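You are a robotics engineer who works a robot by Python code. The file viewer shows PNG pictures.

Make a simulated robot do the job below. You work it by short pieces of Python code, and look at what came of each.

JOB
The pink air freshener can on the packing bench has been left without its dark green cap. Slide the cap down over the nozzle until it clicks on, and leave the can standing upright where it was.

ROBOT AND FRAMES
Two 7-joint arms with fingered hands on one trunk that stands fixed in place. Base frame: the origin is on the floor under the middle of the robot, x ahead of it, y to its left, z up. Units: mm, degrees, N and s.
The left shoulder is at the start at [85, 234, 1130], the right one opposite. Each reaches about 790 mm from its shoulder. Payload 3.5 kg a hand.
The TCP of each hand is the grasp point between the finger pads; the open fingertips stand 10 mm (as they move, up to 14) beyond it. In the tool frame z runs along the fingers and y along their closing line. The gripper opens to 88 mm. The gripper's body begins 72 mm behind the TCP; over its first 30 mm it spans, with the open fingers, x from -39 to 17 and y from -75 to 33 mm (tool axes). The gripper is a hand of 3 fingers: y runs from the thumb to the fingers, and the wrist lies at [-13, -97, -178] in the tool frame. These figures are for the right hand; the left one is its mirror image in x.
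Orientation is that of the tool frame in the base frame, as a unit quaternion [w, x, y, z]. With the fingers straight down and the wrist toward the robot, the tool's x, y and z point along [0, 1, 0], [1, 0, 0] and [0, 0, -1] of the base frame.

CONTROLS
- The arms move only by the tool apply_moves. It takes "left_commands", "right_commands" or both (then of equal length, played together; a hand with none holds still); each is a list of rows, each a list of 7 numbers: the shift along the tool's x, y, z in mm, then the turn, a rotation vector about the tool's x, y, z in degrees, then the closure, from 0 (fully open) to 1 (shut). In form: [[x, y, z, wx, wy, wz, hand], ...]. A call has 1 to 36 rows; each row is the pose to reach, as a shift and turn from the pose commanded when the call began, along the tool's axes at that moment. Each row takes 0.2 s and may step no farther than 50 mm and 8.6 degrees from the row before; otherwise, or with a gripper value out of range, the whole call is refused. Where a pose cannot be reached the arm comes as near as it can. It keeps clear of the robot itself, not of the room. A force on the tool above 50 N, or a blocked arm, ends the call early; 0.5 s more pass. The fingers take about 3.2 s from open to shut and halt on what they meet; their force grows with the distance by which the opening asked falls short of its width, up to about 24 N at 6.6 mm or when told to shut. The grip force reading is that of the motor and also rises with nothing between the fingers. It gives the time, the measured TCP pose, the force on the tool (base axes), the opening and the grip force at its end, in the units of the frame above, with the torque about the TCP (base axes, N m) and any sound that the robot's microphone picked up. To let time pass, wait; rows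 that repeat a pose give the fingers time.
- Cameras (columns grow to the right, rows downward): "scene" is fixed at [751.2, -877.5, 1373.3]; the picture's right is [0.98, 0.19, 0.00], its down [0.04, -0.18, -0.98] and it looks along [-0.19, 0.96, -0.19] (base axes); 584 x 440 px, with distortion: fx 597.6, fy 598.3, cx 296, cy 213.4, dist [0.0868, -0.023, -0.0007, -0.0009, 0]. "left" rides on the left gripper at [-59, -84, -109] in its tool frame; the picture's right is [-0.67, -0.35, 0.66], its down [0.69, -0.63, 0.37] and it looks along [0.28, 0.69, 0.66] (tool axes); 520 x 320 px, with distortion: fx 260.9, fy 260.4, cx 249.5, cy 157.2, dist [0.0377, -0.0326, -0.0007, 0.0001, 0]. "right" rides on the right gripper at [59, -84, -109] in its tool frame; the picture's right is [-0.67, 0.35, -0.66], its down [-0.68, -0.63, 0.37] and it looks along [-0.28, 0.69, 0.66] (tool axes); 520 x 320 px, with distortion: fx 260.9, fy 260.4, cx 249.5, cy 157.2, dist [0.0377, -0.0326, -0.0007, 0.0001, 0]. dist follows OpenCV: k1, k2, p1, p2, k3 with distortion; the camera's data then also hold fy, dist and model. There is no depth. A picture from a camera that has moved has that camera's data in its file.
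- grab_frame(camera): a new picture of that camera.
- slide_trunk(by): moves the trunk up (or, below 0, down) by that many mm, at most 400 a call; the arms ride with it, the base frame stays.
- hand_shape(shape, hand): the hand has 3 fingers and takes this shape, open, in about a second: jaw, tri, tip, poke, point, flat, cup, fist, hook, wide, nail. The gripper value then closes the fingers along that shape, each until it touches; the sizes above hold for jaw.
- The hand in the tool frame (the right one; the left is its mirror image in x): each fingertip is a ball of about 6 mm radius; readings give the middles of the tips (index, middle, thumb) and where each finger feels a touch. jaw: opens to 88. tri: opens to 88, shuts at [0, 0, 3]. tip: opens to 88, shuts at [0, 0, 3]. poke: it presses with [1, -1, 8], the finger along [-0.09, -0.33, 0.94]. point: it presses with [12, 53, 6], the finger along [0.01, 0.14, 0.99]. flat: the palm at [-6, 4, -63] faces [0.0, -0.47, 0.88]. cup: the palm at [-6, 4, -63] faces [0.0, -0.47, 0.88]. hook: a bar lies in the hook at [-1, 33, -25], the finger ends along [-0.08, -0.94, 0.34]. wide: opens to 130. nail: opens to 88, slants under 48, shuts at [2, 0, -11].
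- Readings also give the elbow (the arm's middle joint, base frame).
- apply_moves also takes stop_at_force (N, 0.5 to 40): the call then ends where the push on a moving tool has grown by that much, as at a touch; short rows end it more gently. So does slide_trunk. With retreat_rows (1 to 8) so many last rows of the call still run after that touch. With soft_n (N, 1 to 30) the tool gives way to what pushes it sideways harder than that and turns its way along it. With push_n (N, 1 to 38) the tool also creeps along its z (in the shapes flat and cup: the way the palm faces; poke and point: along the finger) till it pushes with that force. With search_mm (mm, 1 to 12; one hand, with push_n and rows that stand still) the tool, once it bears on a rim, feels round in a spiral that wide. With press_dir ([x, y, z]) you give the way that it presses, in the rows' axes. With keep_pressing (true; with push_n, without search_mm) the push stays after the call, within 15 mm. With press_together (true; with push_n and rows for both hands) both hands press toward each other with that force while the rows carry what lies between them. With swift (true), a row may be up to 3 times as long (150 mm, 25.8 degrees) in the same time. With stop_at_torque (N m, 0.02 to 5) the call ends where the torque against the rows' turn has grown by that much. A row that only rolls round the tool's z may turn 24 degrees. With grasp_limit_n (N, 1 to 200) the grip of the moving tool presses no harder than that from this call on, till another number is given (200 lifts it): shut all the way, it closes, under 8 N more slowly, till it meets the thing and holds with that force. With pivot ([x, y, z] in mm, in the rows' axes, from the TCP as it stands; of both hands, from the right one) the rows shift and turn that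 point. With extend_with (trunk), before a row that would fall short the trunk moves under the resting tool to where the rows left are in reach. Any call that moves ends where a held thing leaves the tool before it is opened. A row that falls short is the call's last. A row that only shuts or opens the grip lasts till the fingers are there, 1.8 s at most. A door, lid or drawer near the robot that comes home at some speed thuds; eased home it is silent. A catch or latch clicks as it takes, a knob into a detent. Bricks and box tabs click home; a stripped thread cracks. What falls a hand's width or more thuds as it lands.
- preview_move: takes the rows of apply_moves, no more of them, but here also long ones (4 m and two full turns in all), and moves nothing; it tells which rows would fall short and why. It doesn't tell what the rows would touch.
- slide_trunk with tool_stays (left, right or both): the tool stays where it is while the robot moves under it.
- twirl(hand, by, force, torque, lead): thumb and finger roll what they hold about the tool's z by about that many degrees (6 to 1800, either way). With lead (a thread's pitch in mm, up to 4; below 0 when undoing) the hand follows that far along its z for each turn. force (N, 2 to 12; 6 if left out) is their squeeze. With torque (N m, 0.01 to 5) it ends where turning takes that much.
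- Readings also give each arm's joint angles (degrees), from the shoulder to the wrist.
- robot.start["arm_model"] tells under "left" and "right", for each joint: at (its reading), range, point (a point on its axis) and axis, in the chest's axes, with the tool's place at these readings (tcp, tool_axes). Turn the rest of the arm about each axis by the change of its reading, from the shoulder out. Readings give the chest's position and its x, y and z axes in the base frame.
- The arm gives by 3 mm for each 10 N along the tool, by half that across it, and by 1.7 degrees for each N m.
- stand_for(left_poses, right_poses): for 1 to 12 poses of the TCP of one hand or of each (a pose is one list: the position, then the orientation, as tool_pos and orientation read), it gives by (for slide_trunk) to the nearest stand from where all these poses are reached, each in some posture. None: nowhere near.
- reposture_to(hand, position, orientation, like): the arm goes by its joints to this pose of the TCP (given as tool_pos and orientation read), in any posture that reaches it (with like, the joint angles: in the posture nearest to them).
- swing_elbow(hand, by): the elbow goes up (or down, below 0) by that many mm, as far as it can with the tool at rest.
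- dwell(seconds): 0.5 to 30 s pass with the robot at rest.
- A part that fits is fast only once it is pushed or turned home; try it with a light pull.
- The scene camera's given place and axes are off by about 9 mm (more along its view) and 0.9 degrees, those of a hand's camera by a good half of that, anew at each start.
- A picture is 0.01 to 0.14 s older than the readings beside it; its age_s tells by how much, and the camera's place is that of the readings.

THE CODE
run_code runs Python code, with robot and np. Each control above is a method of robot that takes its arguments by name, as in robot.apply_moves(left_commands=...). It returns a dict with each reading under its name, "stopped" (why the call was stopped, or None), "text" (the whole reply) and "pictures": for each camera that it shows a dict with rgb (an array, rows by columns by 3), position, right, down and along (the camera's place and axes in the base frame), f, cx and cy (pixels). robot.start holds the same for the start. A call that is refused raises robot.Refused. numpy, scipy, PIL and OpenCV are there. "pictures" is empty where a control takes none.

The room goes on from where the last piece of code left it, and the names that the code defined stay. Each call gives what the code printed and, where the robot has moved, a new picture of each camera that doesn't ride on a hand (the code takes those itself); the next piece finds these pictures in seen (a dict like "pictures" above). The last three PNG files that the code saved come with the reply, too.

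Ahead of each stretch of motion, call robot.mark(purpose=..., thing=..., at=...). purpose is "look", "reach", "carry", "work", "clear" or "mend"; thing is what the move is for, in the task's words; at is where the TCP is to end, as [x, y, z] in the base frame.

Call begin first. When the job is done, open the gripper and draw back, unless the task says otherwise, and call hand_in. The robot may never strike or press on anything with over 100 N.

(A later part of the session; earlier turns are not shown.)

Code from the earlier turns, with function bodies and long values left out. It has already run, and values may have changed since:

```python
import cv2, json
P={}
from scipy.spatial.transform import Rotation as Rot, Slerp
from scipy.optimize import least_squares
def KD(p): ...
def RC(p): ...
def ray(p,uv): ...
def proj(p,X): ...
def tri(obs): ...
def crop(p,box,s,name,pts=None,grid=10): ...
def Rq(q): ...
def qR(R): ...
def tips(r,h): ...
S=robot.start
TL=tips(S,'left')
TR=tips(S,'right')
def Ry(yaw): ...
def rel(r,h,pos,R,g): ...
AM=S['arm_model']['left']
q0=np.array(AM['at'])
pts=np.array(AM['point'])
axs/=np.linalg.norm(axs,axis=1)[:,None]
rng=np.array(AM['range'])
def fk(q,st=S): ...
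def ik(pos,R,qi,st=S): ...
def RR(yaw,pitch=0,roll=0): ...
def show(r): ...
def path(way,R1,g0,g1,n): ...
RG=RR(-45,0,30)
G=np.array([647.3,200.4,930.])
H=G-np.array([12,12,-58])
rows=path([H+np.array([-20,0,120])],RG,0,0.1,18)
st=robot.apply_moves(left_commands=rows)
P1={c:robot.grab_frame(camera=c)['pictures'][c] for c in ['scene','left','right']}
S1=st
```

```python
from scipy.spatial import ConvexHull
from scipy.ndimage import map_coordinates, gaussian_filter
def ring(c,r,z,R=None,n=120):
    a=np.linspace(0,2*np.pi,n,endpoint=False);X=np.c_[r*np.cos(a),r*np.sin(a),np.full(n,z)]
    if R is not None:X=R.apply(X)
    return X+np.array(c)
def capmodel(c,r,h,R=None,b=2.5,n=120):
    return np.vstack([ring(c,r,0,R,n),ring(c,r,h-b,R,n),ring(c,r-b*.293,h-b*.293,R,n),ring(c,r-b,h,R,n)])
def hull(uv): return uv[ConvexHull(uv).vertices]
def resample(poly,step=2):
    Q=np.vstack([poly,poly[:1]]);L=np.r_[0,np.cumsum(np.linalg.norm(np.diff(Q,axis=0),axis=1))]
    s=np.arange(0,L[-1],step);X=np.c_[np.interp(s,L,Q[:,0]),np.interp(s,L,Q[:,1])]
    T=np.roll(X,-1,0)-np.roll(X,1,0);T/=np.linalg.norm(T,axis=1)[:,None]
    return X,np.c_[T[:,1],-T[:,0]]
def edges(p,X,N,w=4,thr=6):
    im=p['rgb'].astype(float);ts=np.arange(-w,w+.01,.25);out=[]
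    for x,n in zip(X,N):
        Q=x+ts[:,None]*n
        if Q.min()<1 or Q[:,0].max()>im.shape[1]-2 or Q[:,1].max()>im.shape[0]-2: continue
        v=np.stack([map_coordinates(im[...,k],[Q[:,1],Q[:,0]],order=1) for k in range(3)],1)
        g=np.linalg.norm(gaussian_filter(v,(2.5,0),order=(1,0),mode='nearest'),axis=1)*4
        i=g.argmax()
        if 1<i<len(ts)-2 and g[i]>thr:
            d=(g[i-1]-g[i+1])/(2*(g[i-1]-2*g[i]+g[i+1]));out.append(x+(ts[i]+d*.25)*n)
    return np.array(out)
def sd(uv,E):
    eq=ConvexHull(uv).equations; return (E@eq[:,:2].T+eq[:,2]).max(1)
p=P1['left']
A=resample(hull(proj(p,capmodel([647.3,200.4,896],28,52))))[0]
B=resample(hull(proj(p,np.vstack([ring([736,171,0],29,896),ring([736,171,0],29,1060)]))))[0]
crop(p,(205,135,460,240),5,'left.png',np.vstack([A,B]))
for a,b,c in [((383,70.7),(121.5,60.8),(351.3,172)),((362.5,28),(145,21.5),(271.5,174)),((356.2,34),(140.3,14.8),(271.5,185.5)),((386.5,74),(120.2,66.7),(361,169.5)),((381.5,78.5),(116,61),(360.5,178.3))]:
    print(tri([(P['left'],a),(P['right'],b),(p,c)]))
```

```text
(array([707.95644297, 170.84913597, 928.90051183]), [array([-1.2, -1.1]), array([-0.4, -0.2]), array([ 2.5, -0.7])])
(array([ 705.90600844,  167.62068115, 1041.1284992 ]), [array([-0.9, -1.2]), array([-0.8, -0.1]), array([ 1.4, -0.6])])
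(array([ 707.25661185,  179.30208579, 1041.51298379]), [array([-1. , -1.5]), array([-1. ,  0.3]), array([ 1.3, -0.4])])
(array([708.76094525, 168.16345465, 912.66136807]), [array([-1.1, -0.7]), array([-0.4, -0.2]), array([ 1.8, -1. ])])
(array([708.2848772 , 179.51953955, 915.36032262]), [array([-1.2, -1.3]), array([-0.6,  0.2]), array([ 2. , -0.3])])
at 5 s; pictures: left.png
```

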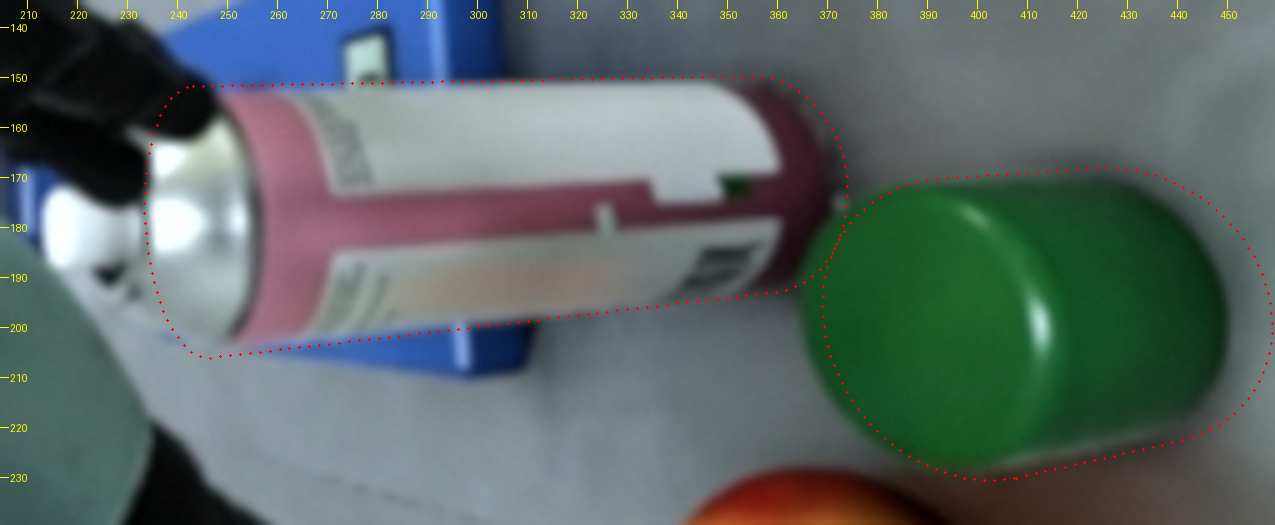

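```python
def cap_edges(p,c,r=26.5,h=50,R=None,ws=(8,5,3,2),keep=None):
    c=np.array(c,float)
    for w in ws:
        X,N=resample(hull(proj(p,capmodel(c,r,h,R))),2)
        if keep is not None:
            m=keep(X);X=X[m];N=N[m]
        E=edges(p,X,N,w)
        c=least_squares(lambda c:sd(proj(p,capmodel(c,r,h,R)),E),c,loss='soft_l1',f_scale=.5).x
    return E[np.abs(sd(proj(p,capmodel(c,r,h,R)),E))<1.5],c
def sides(p,xy,r,z0,z1,n=25):
    d=np.array(p['position'])[:2]-xy;D=np.linalg.norm(d);a=np.arctan2(d[1],d[0]);b=np.arccos(r/D)
    return [proj(p,np.c_[np.tile(xy+r*np.array([np.cos(a+s*b),np.sin(a+s*b)]),(n,1)),np.linspace(z0,z1,n)]) for s in(1,-1)]
def canres(p,xy,r,E):
    K,D=KD(p);n=cv2.undistortPoints(E.reshape(-1,1,2),K,D)[:,0];d=np.c_[n,np.ones(len(n))]@RC(p)
    hn=np.linalg.norm(d[:,:2],axis=1);dh=d[:,:2]/hn[:,None];v=xy-np.array(p['position'])[:2]
    return (np.abs(dh[:,0]*v[1]-dh[:,1]*v[0])-r)*p['f']/(np.linalg.norm(v)/hn)
def can_edges(p,xy,r=28,z0=920,z1=1040,ws=(6,3,2)):
    xy=np.array(xy,float)
    for w in ws:
        E=[]
        for X in sides(p,xy,r,z0,z1):
            T=X[-1]-X[0];T/=np.linalg.norm(T);e=edges(p,X,np.tile([T[1],-T[0]],(len(X),1)),w)
            if len(e):E.append(e)
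        E=np.vstack(E);xy=least_squares(lambda x:canres(p,x,r,E),xy,loss='soft_l1',f_scale=.5).x
    return E[np.abs(canres(p,xy,r,E))<1.2],xy
def adj(p,v):
    M=RC(p);q=dict(p);q['position']=np.array(p['position'])+M.T@v[:3]
    M2=Rot.from_rotvec(np.radians(v[3:])).as_matrix()@M;q['right'],q['down'],q['along']=M2;return q
CAP=[];CAN=[]
for k,p,c,cc in [('left',P['left'],[648,200,899],[735,172]),('right',P['right'],[648,200,899],[735,172]),('left',P1['left'],[650,200,901],[735,172]),('scene',P1['scene'],[662,200,909],[749,172])]:
    E,c=cap_edges(p,c);CAP.append((k,p,E));E2,xy=can_edges(p,cc);CAN.append((k,p,E2));print(k,len(E),c.round(1),len(E2),xy.round(1))
PTS=[[('left',P['left'],a),('right',P['right'],b),('left',P1['left'],c)] for a,b,c in [((383,70.7),(121.5,60.8),(351.5,171.7)),((362.5,28),(145,21.5),(271,174)),((356.2,34),(140.3,14.8),(271,185.5)),((386.5,74),(120.2,66.7),(360.5,169)),((381.5,78.5),(116,61),(360.7,178.3))]]
PTS.append([('scene',P['scene'],(406.3,254.2)),('left',P['left'],(338,3.5)),('left',P1['left'],(217.5,180))])
KN=[('scene',P1['scene'],X,uv,1.) for X,uv in zip(tips(S1,'left'),[(356,247.5),(362.3,243.3),(326.3,235.3)])]
KN+=[('scene',P['scene'],TL[2],(245,151.8),1.),('scene',P['scene'],TL[:2].mean(0),(291.3,153.3),1.),('scene',P['scene'],TR[:2].mean(0),(213.5,177.8),1.)]
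KN+=[('left',P['left'],TL[0],(237,150.5),1.5),('left',P['left'],TL[1],(224,164.3),1.5),('right',P['right'],TR[0],(263.7,153.3),1.5),('right',P['right'],TR[1],(277,167.5),1.5)]
IDX={'left':0,'right':1,'scene':2}
def BA():
    X0=np.r_[648,200,899,26.5,50,735,172,28,np.zeros(18),np.concatenate([tri([(p,uv) for k,p,uv in o])[0] for o in PTS])]
    def f(x):
        V=x[8:26].reshape(3,6);A=lambda k,p:adj(p,V[IDX[k]]);r=[]
        for k,p,E in CAP:r.append(sd(proj(A(k,p),capmodel(x[:3],x[3],x[4])),E)*.6)
        for k,p,E in CAN:r.append(canres(A(k,p),x[5:7],x[7],E)*.6)
        for o,X in zip(PTS,x[26:].reshape(-1,3)):
            for k,p,uv in o:r.append((proj(A(k,p),X)[0]-uv)/.7)
        for k,p,X,uv,s in KN:r.append((proj(A(k,p),X)[0]-uv)/s)
        r.append((V/np.array([[3,3,3,.35,.35,.35]]*2+[[6,6,10,.6,.6,.6]])).ravel())
        return np.concatenate(r)
    s=least_squares(f,X0,loss='soft_l1',f_scale=2);sg=np.sqrt(np.diag(np.linalg.inv(s.jac.T@s.jac)))
    print(s.x[:8].round(1),sg[:8].round(1),'\n',s.x[8:26].reshape(3,6).round(2),'\n',s.x[26:].reshape(-1,3).round(1),s.fun.std());return s.x
xb=BA();V=xb[8:26].reshape(3,6)
for k,p,X,uv,s in KN:print(k,(proj(adj(p,V[IDX[k]]),X)[0]-uv).round(1))
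```

```text
left 63 [642.7 203.5 905.2] 48 [729.6 172.3]
right 68 [638.9 193.  913.3] 49 [728.5 166.8]
left 118 [648.4 199.7 904.5] 48 [734.3 171. ]
scene 59 [667.3 156.5 927.2] 49 [744.8 177.5]
[650.4 198.2 898.7  27.1  52.1 731.3 168.5  27.9] [1.3 0.7 1.4 0.2 0.8 1.4 0.8 0.2] 
 [[-8.200e-01 -4.500e-01 -3.850e+00 -3.700e-01  8.000e-02  1.500e-01]
 [-1.140e+00 -5.100e-01  1.970e+00 -2.200e-01 -1.500e-01  1.900e-01]
 [-7.750e+00 -1.300e+00  1.209e+01  6.300e-01  2.500e-01  1.000e-02]] 
 [[ 704.3  168.6  935.5]
 [ 702.7  165.9 1046. ]
 [ 704.3  177.5 1046.1]
 [ 704.9  165.8  919.9]
 [ 704.6  177.2  921.8]
 [ 730.7  168.7 1092.8]] 0.28284964095115805
scene [-0.1  0.5]
scene [-1.1 -0.3]
scene [ 0.1 -0.2]
scene [0.8 0.8]
scene [0.2 0.7]
scene [-0.5 -0.5]
left [-0.6  0.8]
left [-0.3  0.4]
right [0.1 0.3]
right [-0.3 -0.2]
at 5 s; pictures: none, as the robot has not moved
```

```python
np.set_printoptions(suppress=True)
G=np.array([650.4,198.2,931.])-RG.apply([1,0,3])
H=G+np.array([-6,-4,42])
rows=path([H+np.array([-8,-4,50]),H],RG,0.1,0.1,9)
robot.mark(purpose='reach',thing='dark green cap',at=G.tolist())
st=robot.apply_moves(left_commands=rows);show(st);print(G,H)
P2={c:robot.grab_frame(camera=c)['pictures'][c] for c in ['scene','left','right']};S2=st
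p=adj(P2['left'],V[0])
A=resample(hull(proj(p,capmodel(xb[:3],xb[3],xb[4]))),3)[0]
crop(p,(0,0,520,320),2,'left.png',np.vstack([A]+sides(p,xb[5:7],xb[7],900,1060)),grid=50)
crop(P2['scene'],(280,220,440,375),6,'s.png',proj(adj(P2['scene'],V[2]),tips(st,'left')))
```

```text
{'stopped': None, 't': 6.9, 'left_tool_pos': [645.8, 192.3, 973.9], 'left_orientation': [-0.1, 0.892, 0.37, 0.24], 'left_contact_force': [-0.5, 0.9, 0.0], 'left_wrist_torque': [-0.01, 0.02, -0.02], 'left_gripper_width': 80.8, 'left_finger_force': 0.0, 'left_fingertips': [[-5.1, 46.2, 3.6], [8.6, 46.6, 2.8], [0.4, -46.2, 2.2]], 'left_joint angles': [65.8, 46.7, -33.5, 95.8, 70.1, -90.7, 19.4], 'left_elbow': [325.4, 391.2, 1032.5], 'chest position': [26.8, 0.7, 1119.0]}
[648.72696739 196.52696739 933.09807621] [642.72696739 192.52696739 975.09807621]
at 7 s; pictures: scene, left.png, s.png
```

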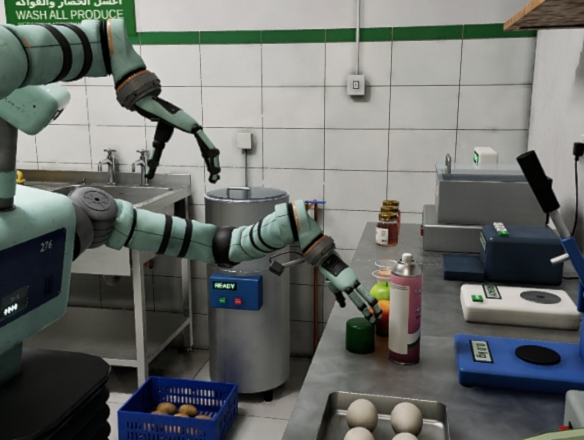

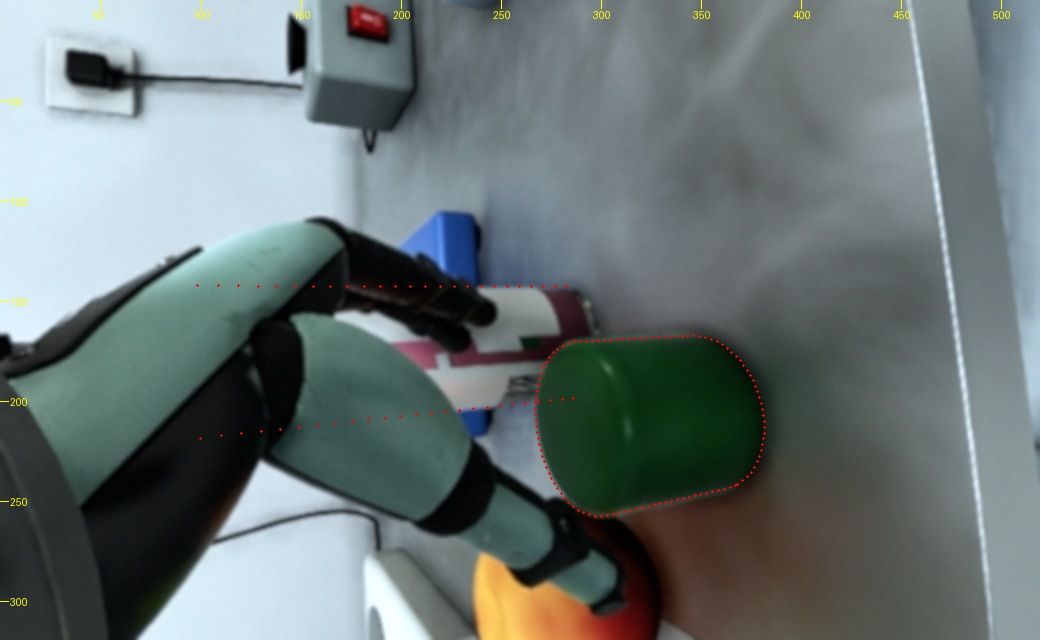

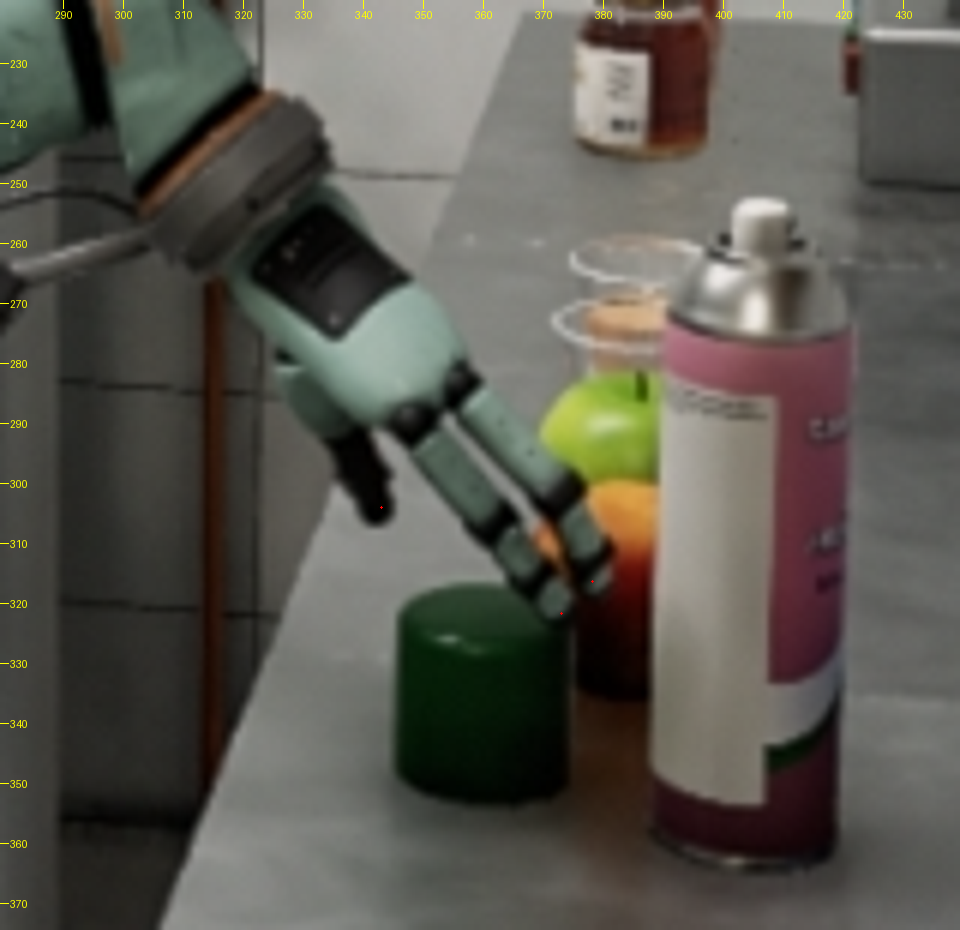

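```python
E,c=cap_edges(adj(P2['left'],V[0]),xb[:3],xb[3],xb[4],ws=(3,2));CAP.append(('left',P2['left'],E));print(c)
xb=BA();V=xb[8:26].reshape(3,6)
G=np.array([xb[0],xb[1],xb[2]+32])-RG.apply([1,0,3])
rows=path([G+np.array([0,0,18]),G],RG,0.1,0.18,5)
robot.mark(purpose='reach',thing='dark green cap',at=G.tolist())
st=robot.apply_moves(left_commands=rows);show(st);print(G)
```

```text
[650.6394147  198.10025955 897.93486432]
[651.1 198.3 897.4  27.1  52.8 732.1 168.6  28. ] [1.  0.6 1.1 0.2 0.5 1.2 0.8 0.2] 
 [[-1.02 -0.41 -3.86 -0.35  0.08  0.2 ]
 [-1.25 -0.49  1.86 -0.23 -0.2   0.21]
 [-7.53 -1.87  9.01  0.67  0.25  0.05]] 
 [[ 705.1  168.6  934.9]
 [ 703.4  166.  1045.7]
 [ 704.9  177.6 1045.9]
 [ 705.7  165.8  919.3]
 [ 705.4  177.2  921.2]
 [ 731.4  168.9 1092.7]] 0.3070211174938445
{'stopped': None, 't': 8.3, 'left_tool_pos': [647.1, 197.6, 932.5], 'left_orientation': [-0.099, 0.894, 0.366, 0.239], 'left_contact_force': [-0.1, -0.4, -1.2], 'left_wrist_torque': [0.02, 0.02, -0.02], 'left_gripper_width': 73.5, 'left_finger_force': 0.1, 'left_fingertips': [[-5.1, 41.2, 3.3], [9.2, 42.1, 3.4], [-0.4, -40.7, 3.1]], 'left_joint angles': [61.4, 45.8, -34.4, 94.6, 65.0, -84.4, 16.0], 'left_elbow': [316.2, 395.1, 1011.6], 'chest position': [26.8, 0.7, 1119.1]}
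[649.4077095  196.59772099 931.51819818]
at 8 s; pictures: scene
```

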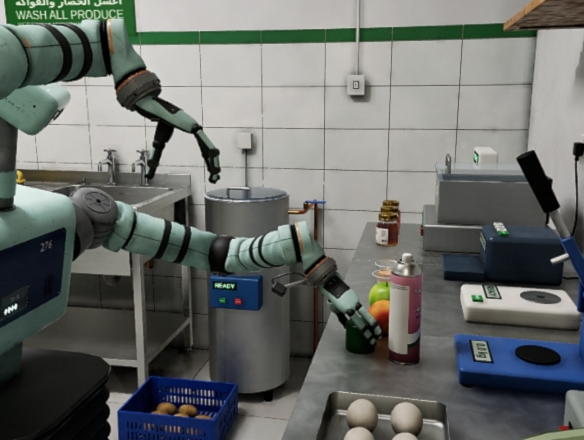

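```python
rows=[rel(st,'left',G,RG,g) for g in [0.24,0.30,0.35,0.39,0.43,0.47,0.52,0.56,0.56]]
st=robot.apply_moves(left_commands=rows,grasp_limit_n=20);print(st['text'])
P3={c:robot.grab_frame(camera=c)['pictures'][c] for c in ['scene','left','right']};S3=st
def ov(PP,k,box,s,c,R=None,name=None):
    p=adj(PP[k],V[IDX[k]])
    A=resample(hull(proj(p,capmodel(c,xb[3],xb[4],R))),3)[0]
    crop(p,box,s,name or k+'.png',np.vstack([A]+sides(p,xb[5:7],xb[7],900,1060)+[proj(p,tips(st,'left'))]))
ov(P3,'left',(180,120,380,290),5,xb[:3]);ov(P3,'scene',(320,280,430,375),8,xb[:3]);ov(P3,'right',(30,0,190,110),6,xb[:3])
```

```text
t: 11.0
left_tool_pos: [650.8, 194.6, 931.6]
left_orientation: [-0.098, 0.891, 0.372, 0.243]
left_contact_force: [1.3, 0.8, 0.4]
left_mean force: [0.0, -0.18, 0.02]
left_wrist_torque: [-0.03, -0.02, -0.02]
left_gripper_width: 47.0
left_finger_force: 20.4
left_shape: jaw
left_fingertips: [[-5.2, 31.7, 3.0], [10.0, 32.3, 3.0], [-0.3, -30.0, 2.6]]
left_touch: [[-5.0, 28.8, 4.2], [8.9, 29.0, 3.0], [1.4, -27.4, 2.9]]
left_joint angles: [61.5, 45.3, -34.6, 94.2, 63.9, -84.2, 16.5]
left_elbow: [316.3, 391.5, 1011.8]
right_tool_pos: [404.1, -40.1, 1252.4]
right_orientation: [0.001, 0.707, 0.708, -0.001]
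right_contact_force: [-0.6, 1.0, -0.6]
right_mean force: [0.02, 0.08, -0.25]
right_wrist_torque: [0.01, 0.0, 0.01]
right_gripper_width: 87.8
right_finger_force: 0.1
right_shape: jaw
right_fingertips: [[5.2, 49.3, 1.8], [-9.1, 50.3, 2.7], [-0.5, -49.5, 1.1]]
right_joint angles: [148.0, 56.8, -81.4, 104.6, 142.0, -111.6, 116.3]
right_elbow: [250.9, -329.5, 1379.0]
left joints allow a turn about the tool's z of: [110.0, -160.0]
trunk travel left (down, up): [-198.0, 257.0]
chest position: [26.8, 0.7, 1119.0]
chest axes: [[0.9841, -0.0001, -0.1778], [0.0, 1.0, -0.0005], [0.1778, 0.0005, 0.9841]]
at 11 s; pictures: scene, left.png, scene.png, right.png
```

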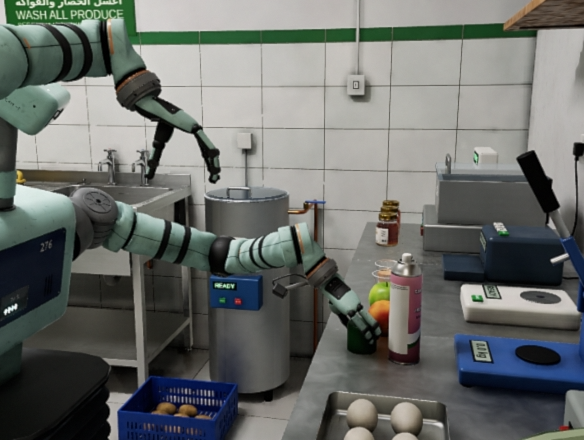

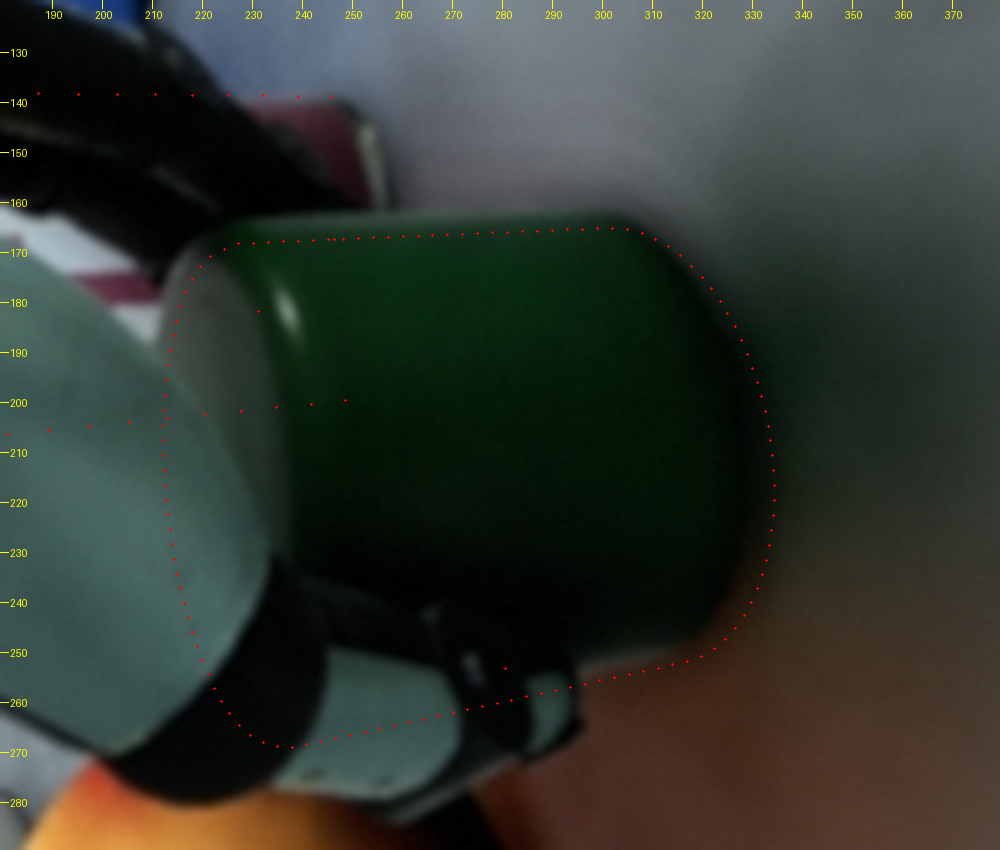

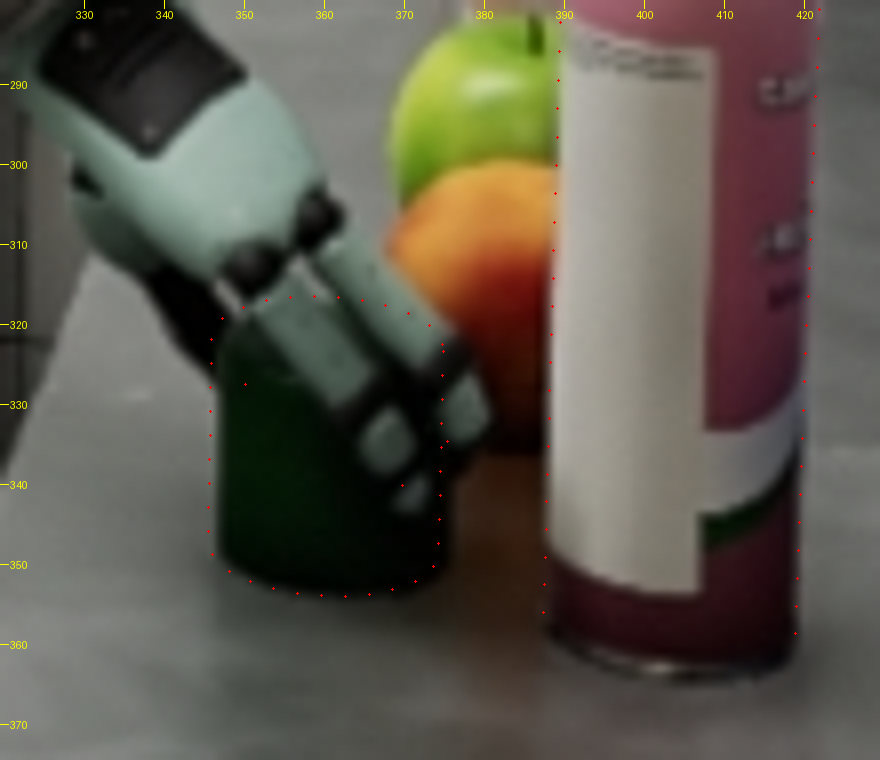

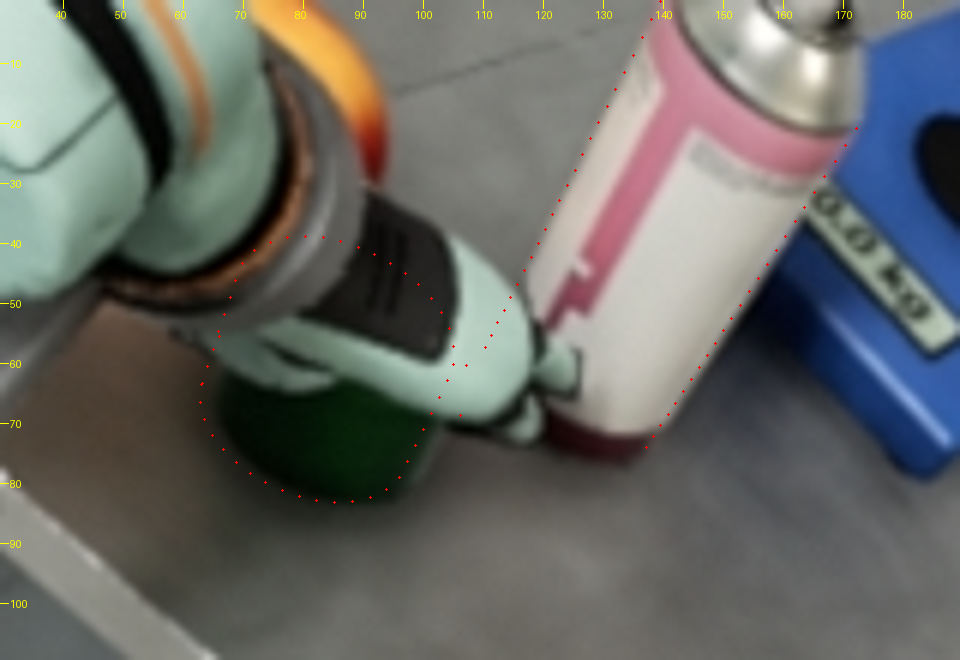

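```python
off=np.array([2.2,1.4,-34.1])
T1=np.array([xb[5],xb[6],1108])-off
rows=path([[645,196,1080],[635,198,1160],[640,196,1185],[T1[0],T1[1],1180],T1],RG,0.56,0.56,18)
p0=np.array(st['left_tool_pos']);Ra=Rq(st['left_orientation'])
W=np.array([p0+Ra.apply(r[:3]) for r in rows])+off
dd=np.linalg.norm(W[:,:2]-xb[5:7],axis=1);print(np.c_[W,dd].round())
assert all((dd>75)|(W[:,2]>1103))
pv=robot.preview_move(left_commands=rows)['text'];print(pv);assert 'every row' in pv
robot.mark(purpose='carry',thing='dark green cap',at=T1.tolist())
st=robot.apply_moves(left_commands=rows);show(st);print(T1)
P4={c:robot.grab_frame(camera=c)['pictures'][c] for c in ['scene','left','right']};S4=st
c=np.array(st['left_tool_pos'])+off
ov(P4,'left',(200,120,470,290),4,c);ov(P4,'scene',(360,190,450,295),9,c);ov(P4,'right',(90,0,220,90),6,c)
```

```text
[[ 653.  196.  900.   84.]
 [ 653.  196.  907.   84.]
 [ 652.  196.  919.   85.]
 [ 651.  196.  935.   85.]
 [ 650.  197.  954.   86.]
 [ 649.  197.  977.   87.]
 [ 648.  197. 1002.   89.]
 [ 647.  197. 1029.   90.]
 [ 647.  197. 1056.   90.]
 [ 649.  196. 1084.   88.]
 [ 655.  194. 1110.   81.]
 [ 670.  189. 1129.   65.]
 [ 690.  182. 1135.   44.]
 [ 709.  176. 1133.   25.]
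 [ 722.  172. 1126.   10.]
 [ 730.  169. 1117.    2.]
 [ 732.  169. 1110.    0.]
 [ 732.  169. 1108.    0.]]
every row is in reach
left fingertips at the last pose, as now bent (base frame): [[751.0, 144.0, 1137.0], [760.0, 154.0, 1144.0], [710.0, 191.0, 1139.0]]
{'stopped': None, 't': 14.9, 'left_tool_pos': [730.4, 169.9, 1142.0], 'left_orientation': [-0.099, 0.892, 0.372, 0.238], 'left_contact_force': [0.2, -0.2, -0.1], 'left_wrist_torque': [0.01, -0.02, 0.0], 'left_gripper_width': 46.9, 'left_finger_force': 19.9, 'left_fingertips': [[-5.2, 31.7, 3.0], [10.0, 32.3, 3.0], [-0.3, -30.0, 2.6]], 'left_touch': [[-4.3, 28.6, 3.7], [8.9, 28.7, 2.5], [0.6, -26.9, 3.3]], 'left_joint angles': [97.1, 35.6, -33.0, 54.5, 78.9, -94.5, 2.8], 'left_elbow': [380.4, 291.2, 1159.3], 'chest position': [27.2, 0.3, 1119.1]}
[ 729.90818165  167.20435022 1142.1       ]
at 15 s; pictures: scene, left.png, scene.png, right.png
```

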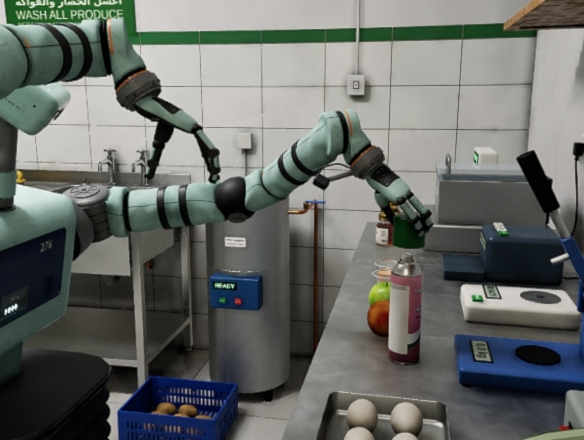

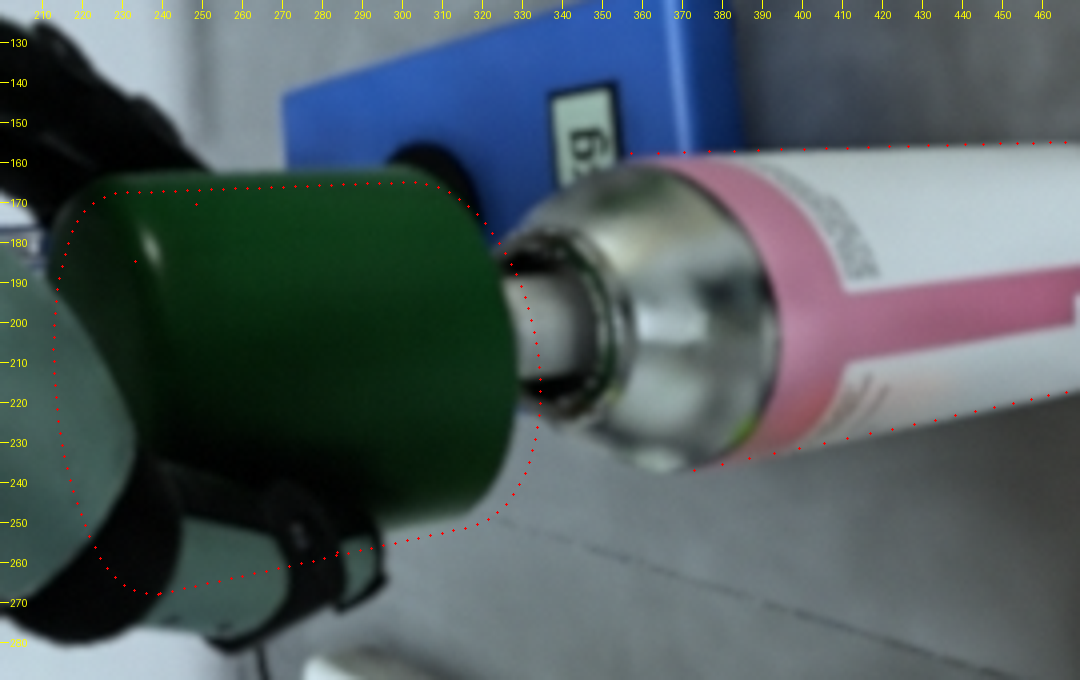

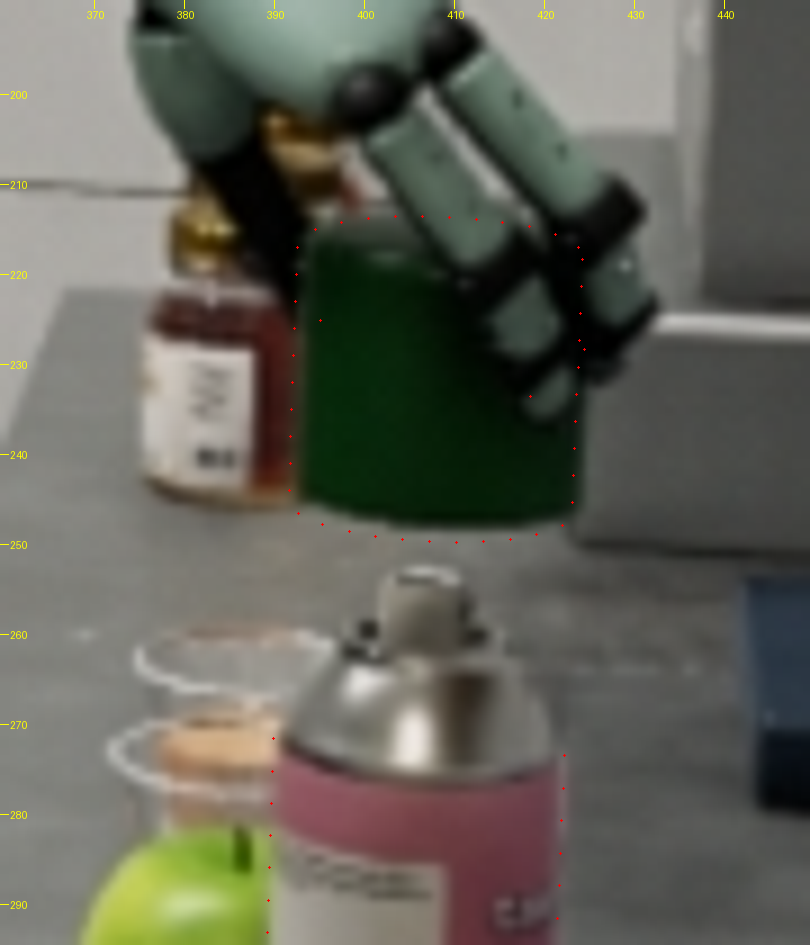

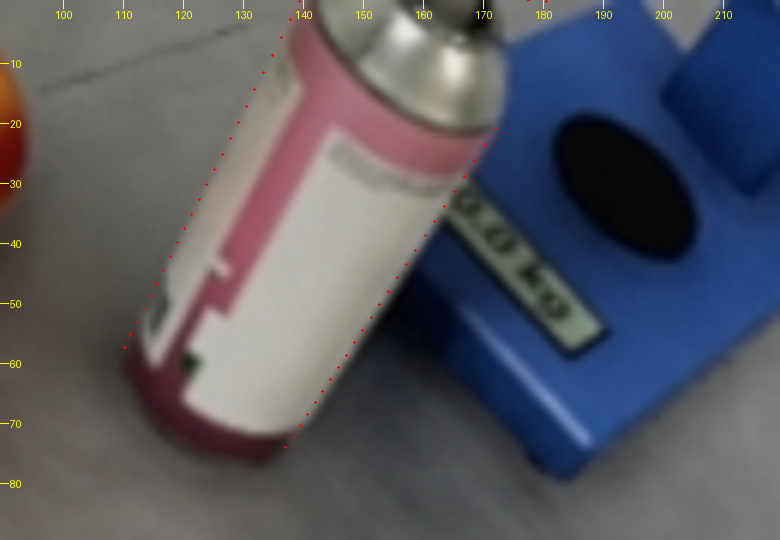

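```python
def fitcap(PP,c0,kl,ks,h=51.):
    pl=adj(PP['left'],V[0]);ps=adj(PP['scene'],V[2]);x=np.r_[c0,0,0,xb[3]]
    M=lambda x:capmodel(x[:3],x[5],h,Rot.from_rotvec(np.radians([x[3],x[4],0])))
    for w in (5,3,2,2):
        Es=[]
        for p,k,stp,ww in((pl,kl,2,w),(ps,ks,1,min(w,2))):
            X,N=resample(hull(proj(p,M(x))),stp);m=k(X);Es.append(edges(p,X[m],N[m],ww,thr=5))
        s=least_squares(lambda x:np.r_[sd(proj(pl,M(x)),Es[0]),sd(proj(ps,M(x)),Es[1])],x,loss='soft_l1',f_scale=.4);x=s.x
    print('cap',x.round(2),'rms',s.fun.std().round(2),[len(e) for e in Es]);return x,Es
def fitcan(PP,z0=985,z1=1045):
    pl=adj(PP['left'],V[0]);ps=adj(PP['scene'],V[2])
    El,_=can_edges(pl,xb[5:7],xb[7],z0,z1,ws=(3,2));Es,_=can_edges(ps,xb[5:7],xb[7],930,1045,ws=(2,2))
    s=least_squares(lambda x:np.r_[canres(pl,x[:2],x[2],El),canres(ps,x[:2],x[2],Es)],xb[5:8],loss='soft_l1',f_scale=.4)
    print('can',s.x.round(2),s.fun.std().round(2),len(El),len(Es));return s.x
kl=lambda X:((X[:,1]<190)&(X[:,0]>228))|(X[:,0]>298)
ks=lambda X:(X[:,1]>235)|((X[:,0]<400)&(X[:,1]>228))
xc,Es=fitcap(P4,c+[1,-2,2],kl,ks);xk=fitcan(P4)
Rc=Rot.from_rotvec(np.radians([xc[3],xc[4],0]))
ov(P4,'left',(200,120,470,290),4,xc[:3],Rc);ov(P4,'scene',(360,190,450,295),9,xc[:3],Rc)
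pl=adj(P4['left'],V[0]);ps=adj(P4['scene'],V[2])
for z in (1056,1060,1064,1068):print(z,proj(pl,ring([xk[0],xk[1],0],27,z))[:,0].max(),proj(ps,ring([xk[0],xk[1],0],27,z))[:,1].max())
```

```text
cap [ 733.79  169.42 1110.7     0.7     0.11   27.47] rms 0.5 [96, 61]
can [731.85 169.03  27.91] 0.24 50 48
1056 398.6935369791347 279.14070147598284
1060 394.39904815723736 276.91602452016116
1064 390.01423601700594 274.68831554716127
1068 385.5366233188063 272.45755326079995
at 15 s; pictures: left.png, scene.png
```

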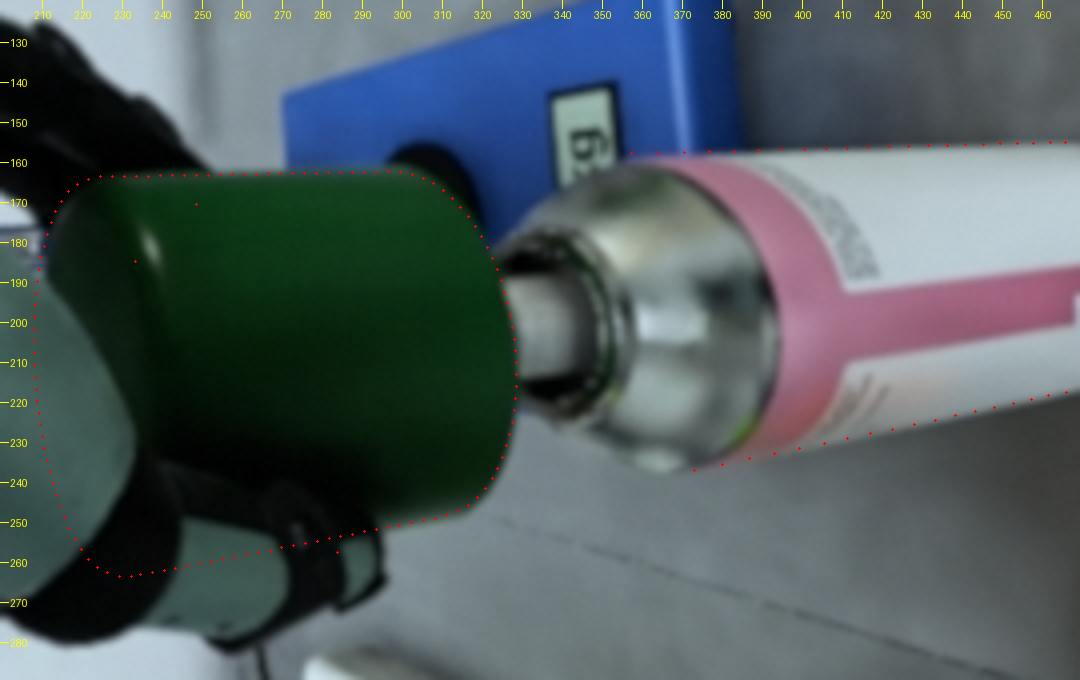

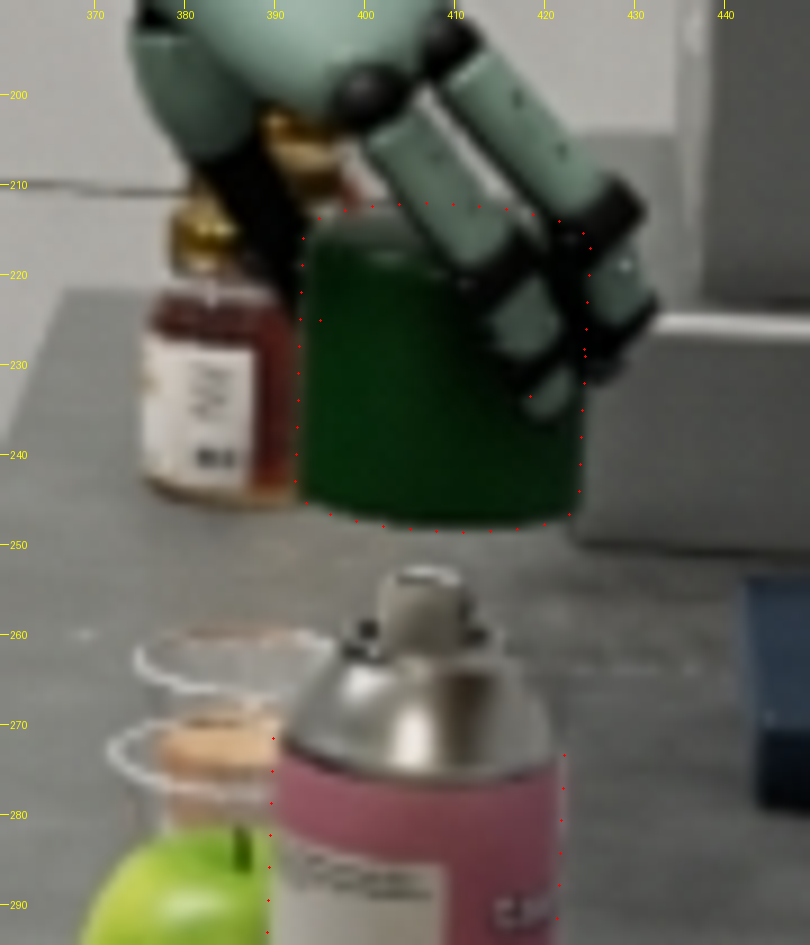

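```python
def line(d,n,g,rot=(0,0,0),ease=True):
    Ra=Rq(st['left_orientation']);rows=[]
    for i in range(1,n+1):
        s=(1-np.cos(np.pi*i/n))/2 if ease else i/n
        rows.append(list(Ra.inv().apply(np.array(d)*s))+list(Ra.inv().apply(np.array(rot)*s))+[g])
    return rows
d=np.array([-1.7,0.2,-36])
robot.mark(purpose='carry',thing='dark green cap',at=(np.array(st['left_tool_pos'])+d).tolist())
st=robot.apply_moves(left_commands=line(d,8,0.56,rot=(-.4,0,0),ease=False),stop_at_force=5);show(st)
P5={c:robot.grab_frame(camera=c)['pictures'][c] for c in ['scene','left','right']};S5=st
xc,Es=fitcap(P5,xc[:3]+np.array(st['left_tool_pos'])-S4['left_tool_pos'],kl,ks);xk=fitcan(P5)
Rc=Rot.from_rotvec(np.radians([xc[3],xc[4],0]))
ov(P5,'left',(200,120,470,290),4,xc[:3],Rc);ov(P5,'scene',(360,200,450,305),9,xc[:3],Rc)
```

```text
{'stopped': None, 't': 16.9, 'left_tool_pos': [729.0, 169.6, 1105.7], 'left_orientation': [-0.095, 0.892, 0.372, 0.237], 'left_contact_force': [0.1, 0.3, 0.0], 'left_wrist_torque': [0.0, -0.01, 0.01], 'left_gripper_width': 46.9, 'left_finger_force': 19.9, 'left_fingertips': [[-5.2, 31.7, 3.0], [10.0, 32.3, 3.0], [-0.3, -30.0, 2.6]], 'left_touch': [[-4.9, 29.4, 3.9], [9.5, 29.0, 2.9], [0.9, -27.4, 3.0]], 'left_joint angles': [91.5, 36.7, -33.4, 60.6, 77.1, -92.2, 4.8], 'left_elbow': [378.0, 304.3, 1132.9], 'chest position': [27.2, 0.4, 1119.1]}
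cap [ 731.95  169.78 1074.37   -0.04   -0.15   27.67] rms 0.52 [96, 101]
can [731.88 169.26  27.73] 0.33 49 48
at 17 s; pictures: scene, left.png, scene.png
```

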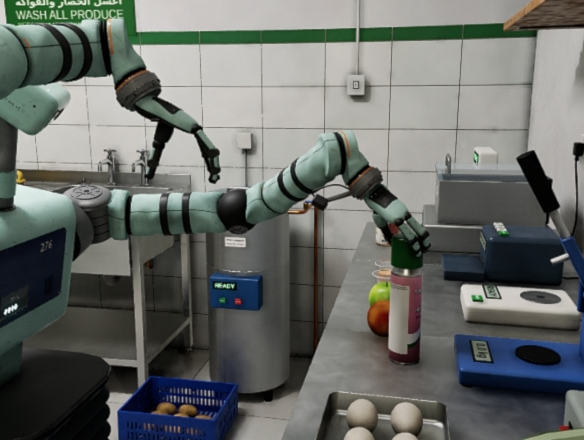

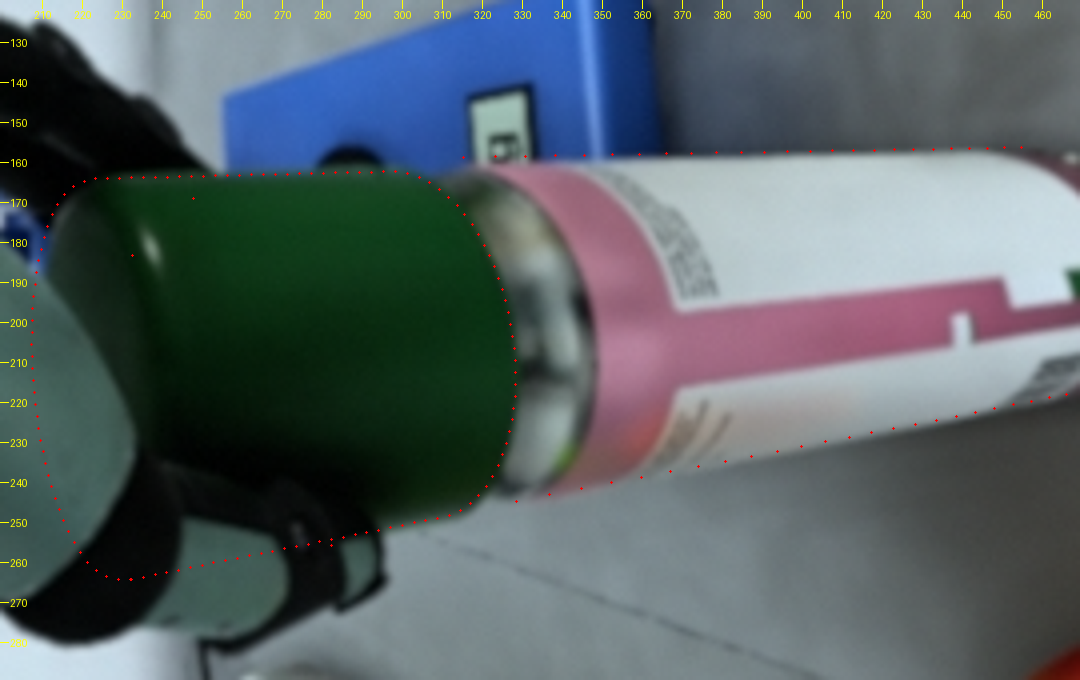

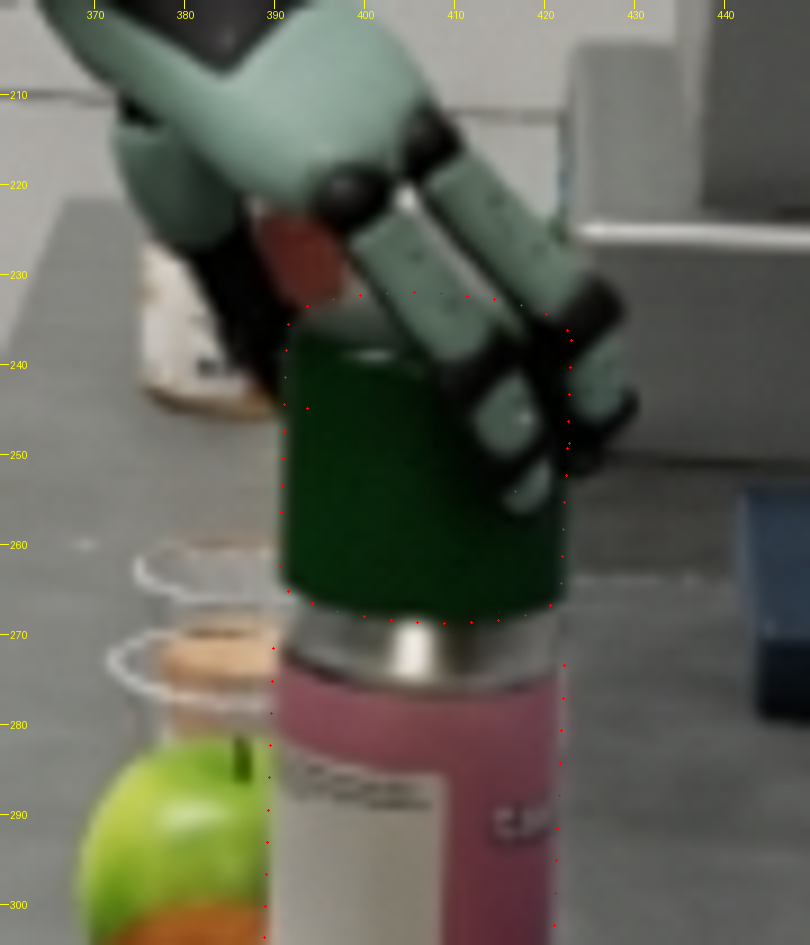

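```python
d=np.array([0.3,-0.3,-20])
robot.mark(purpose='work',thing='dark green cap onto the pink air freshener can',at=(np.array(st['left_tool_pos'])+[0,0,-15]).tolist())
st=robot.apply_moves(left_commands=line(d,14,0.56,ease=False),stop_at_force=18);print(st['text'])
P6={c:robot.grab_frame(camera=c)['pictures'][c] for c in ['scene','left','right']};S6=st
xc,Es=fitcap(P6,xc[:3]+np.array(st['left_tool_pos'])-S5['left_tool_pos'],kl,lambda X:(X[:,1]>262)|((X[:,0]<400)&(X[:,1]>255)));xk=fitcan(P6)
Rc=Rot.from_rotvec(np.radians([xc[3],xc[4],0]))
ov(P6,'left',(200,120,470,290),4,xc[:3],Rc);ov(P6,'scene',(360,200,450,305),9,xc[:3],Rc)
```

```text
t: 20.1
left_tool_pos: [726.5, 166.9, 1092.6]
left_orientation: [-0.093, 0.892, 0.373, 0.24]
left_contact_force: [1.2, 0.3, 14.6]
left_wrist_torque: [-0.02, -0.11, -0.01]
left_gripper_width: 46.9
left_finger_force: 20.3
left_shape: jaw
left_fingertips: [[-5.2, 31.7, 3.0], [9.3, 32.7, 2.3], [1.5, -30.5, 2.0]]
left_touch: [[-3.4, 28.9, 3.8], [8.5, 29.6, 2.6], [3.6, -27.0, 2.9]]
left_joint angles: [89.5, 36.6, -33.6, 62.0, 75.5, -90.3, 5.0]
left_elbow: [375.4, 309.5, 1121.5]
right_tool_pos: [401.5, -39.3, 1252.4]
right_orientation: [0.0, 0.707, 0.708, -0.001]
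right_contact_force: [-0.6, 0.7, -0.8]
right_wrist_torque: [-0.01, 0.0, 0.01]
right_gripper_width: 87.8
right_finger_force: 0.1
right_shape: jaw
right_fingertips: [[5.2, 49.3, 1.8], [-9.1, 50.3, 2.7], [-0.5, -49.5, 1.1]]
right_joint angles: [147.8, 56.8, -81.4, 104.7, 141.8, -111.5, 116.2]
right_elbow: [248.9, -330.0, 1373.7]
left joints allow a turn about the tool's z of: [30.0, -110.0]
trunk travel left (down, up): [-198.0, 257.0]
chest position: [24.9, -0.2, 1119.1]
chest axes: [[0.9845, 0.0001, -0.1756], [0.0, 1.0, 0.0003], [0.1756, -0.0003, 0.9845]]
heard: snap
cap [ 732.59  168.3  1062.13   -0.03   -6.14   27.87] rms 0.56 [95, 62]
can [731.76 167.93  27.84] 0.4 47 47
at 20 s; pictures: scene, left.png, scene.png
```

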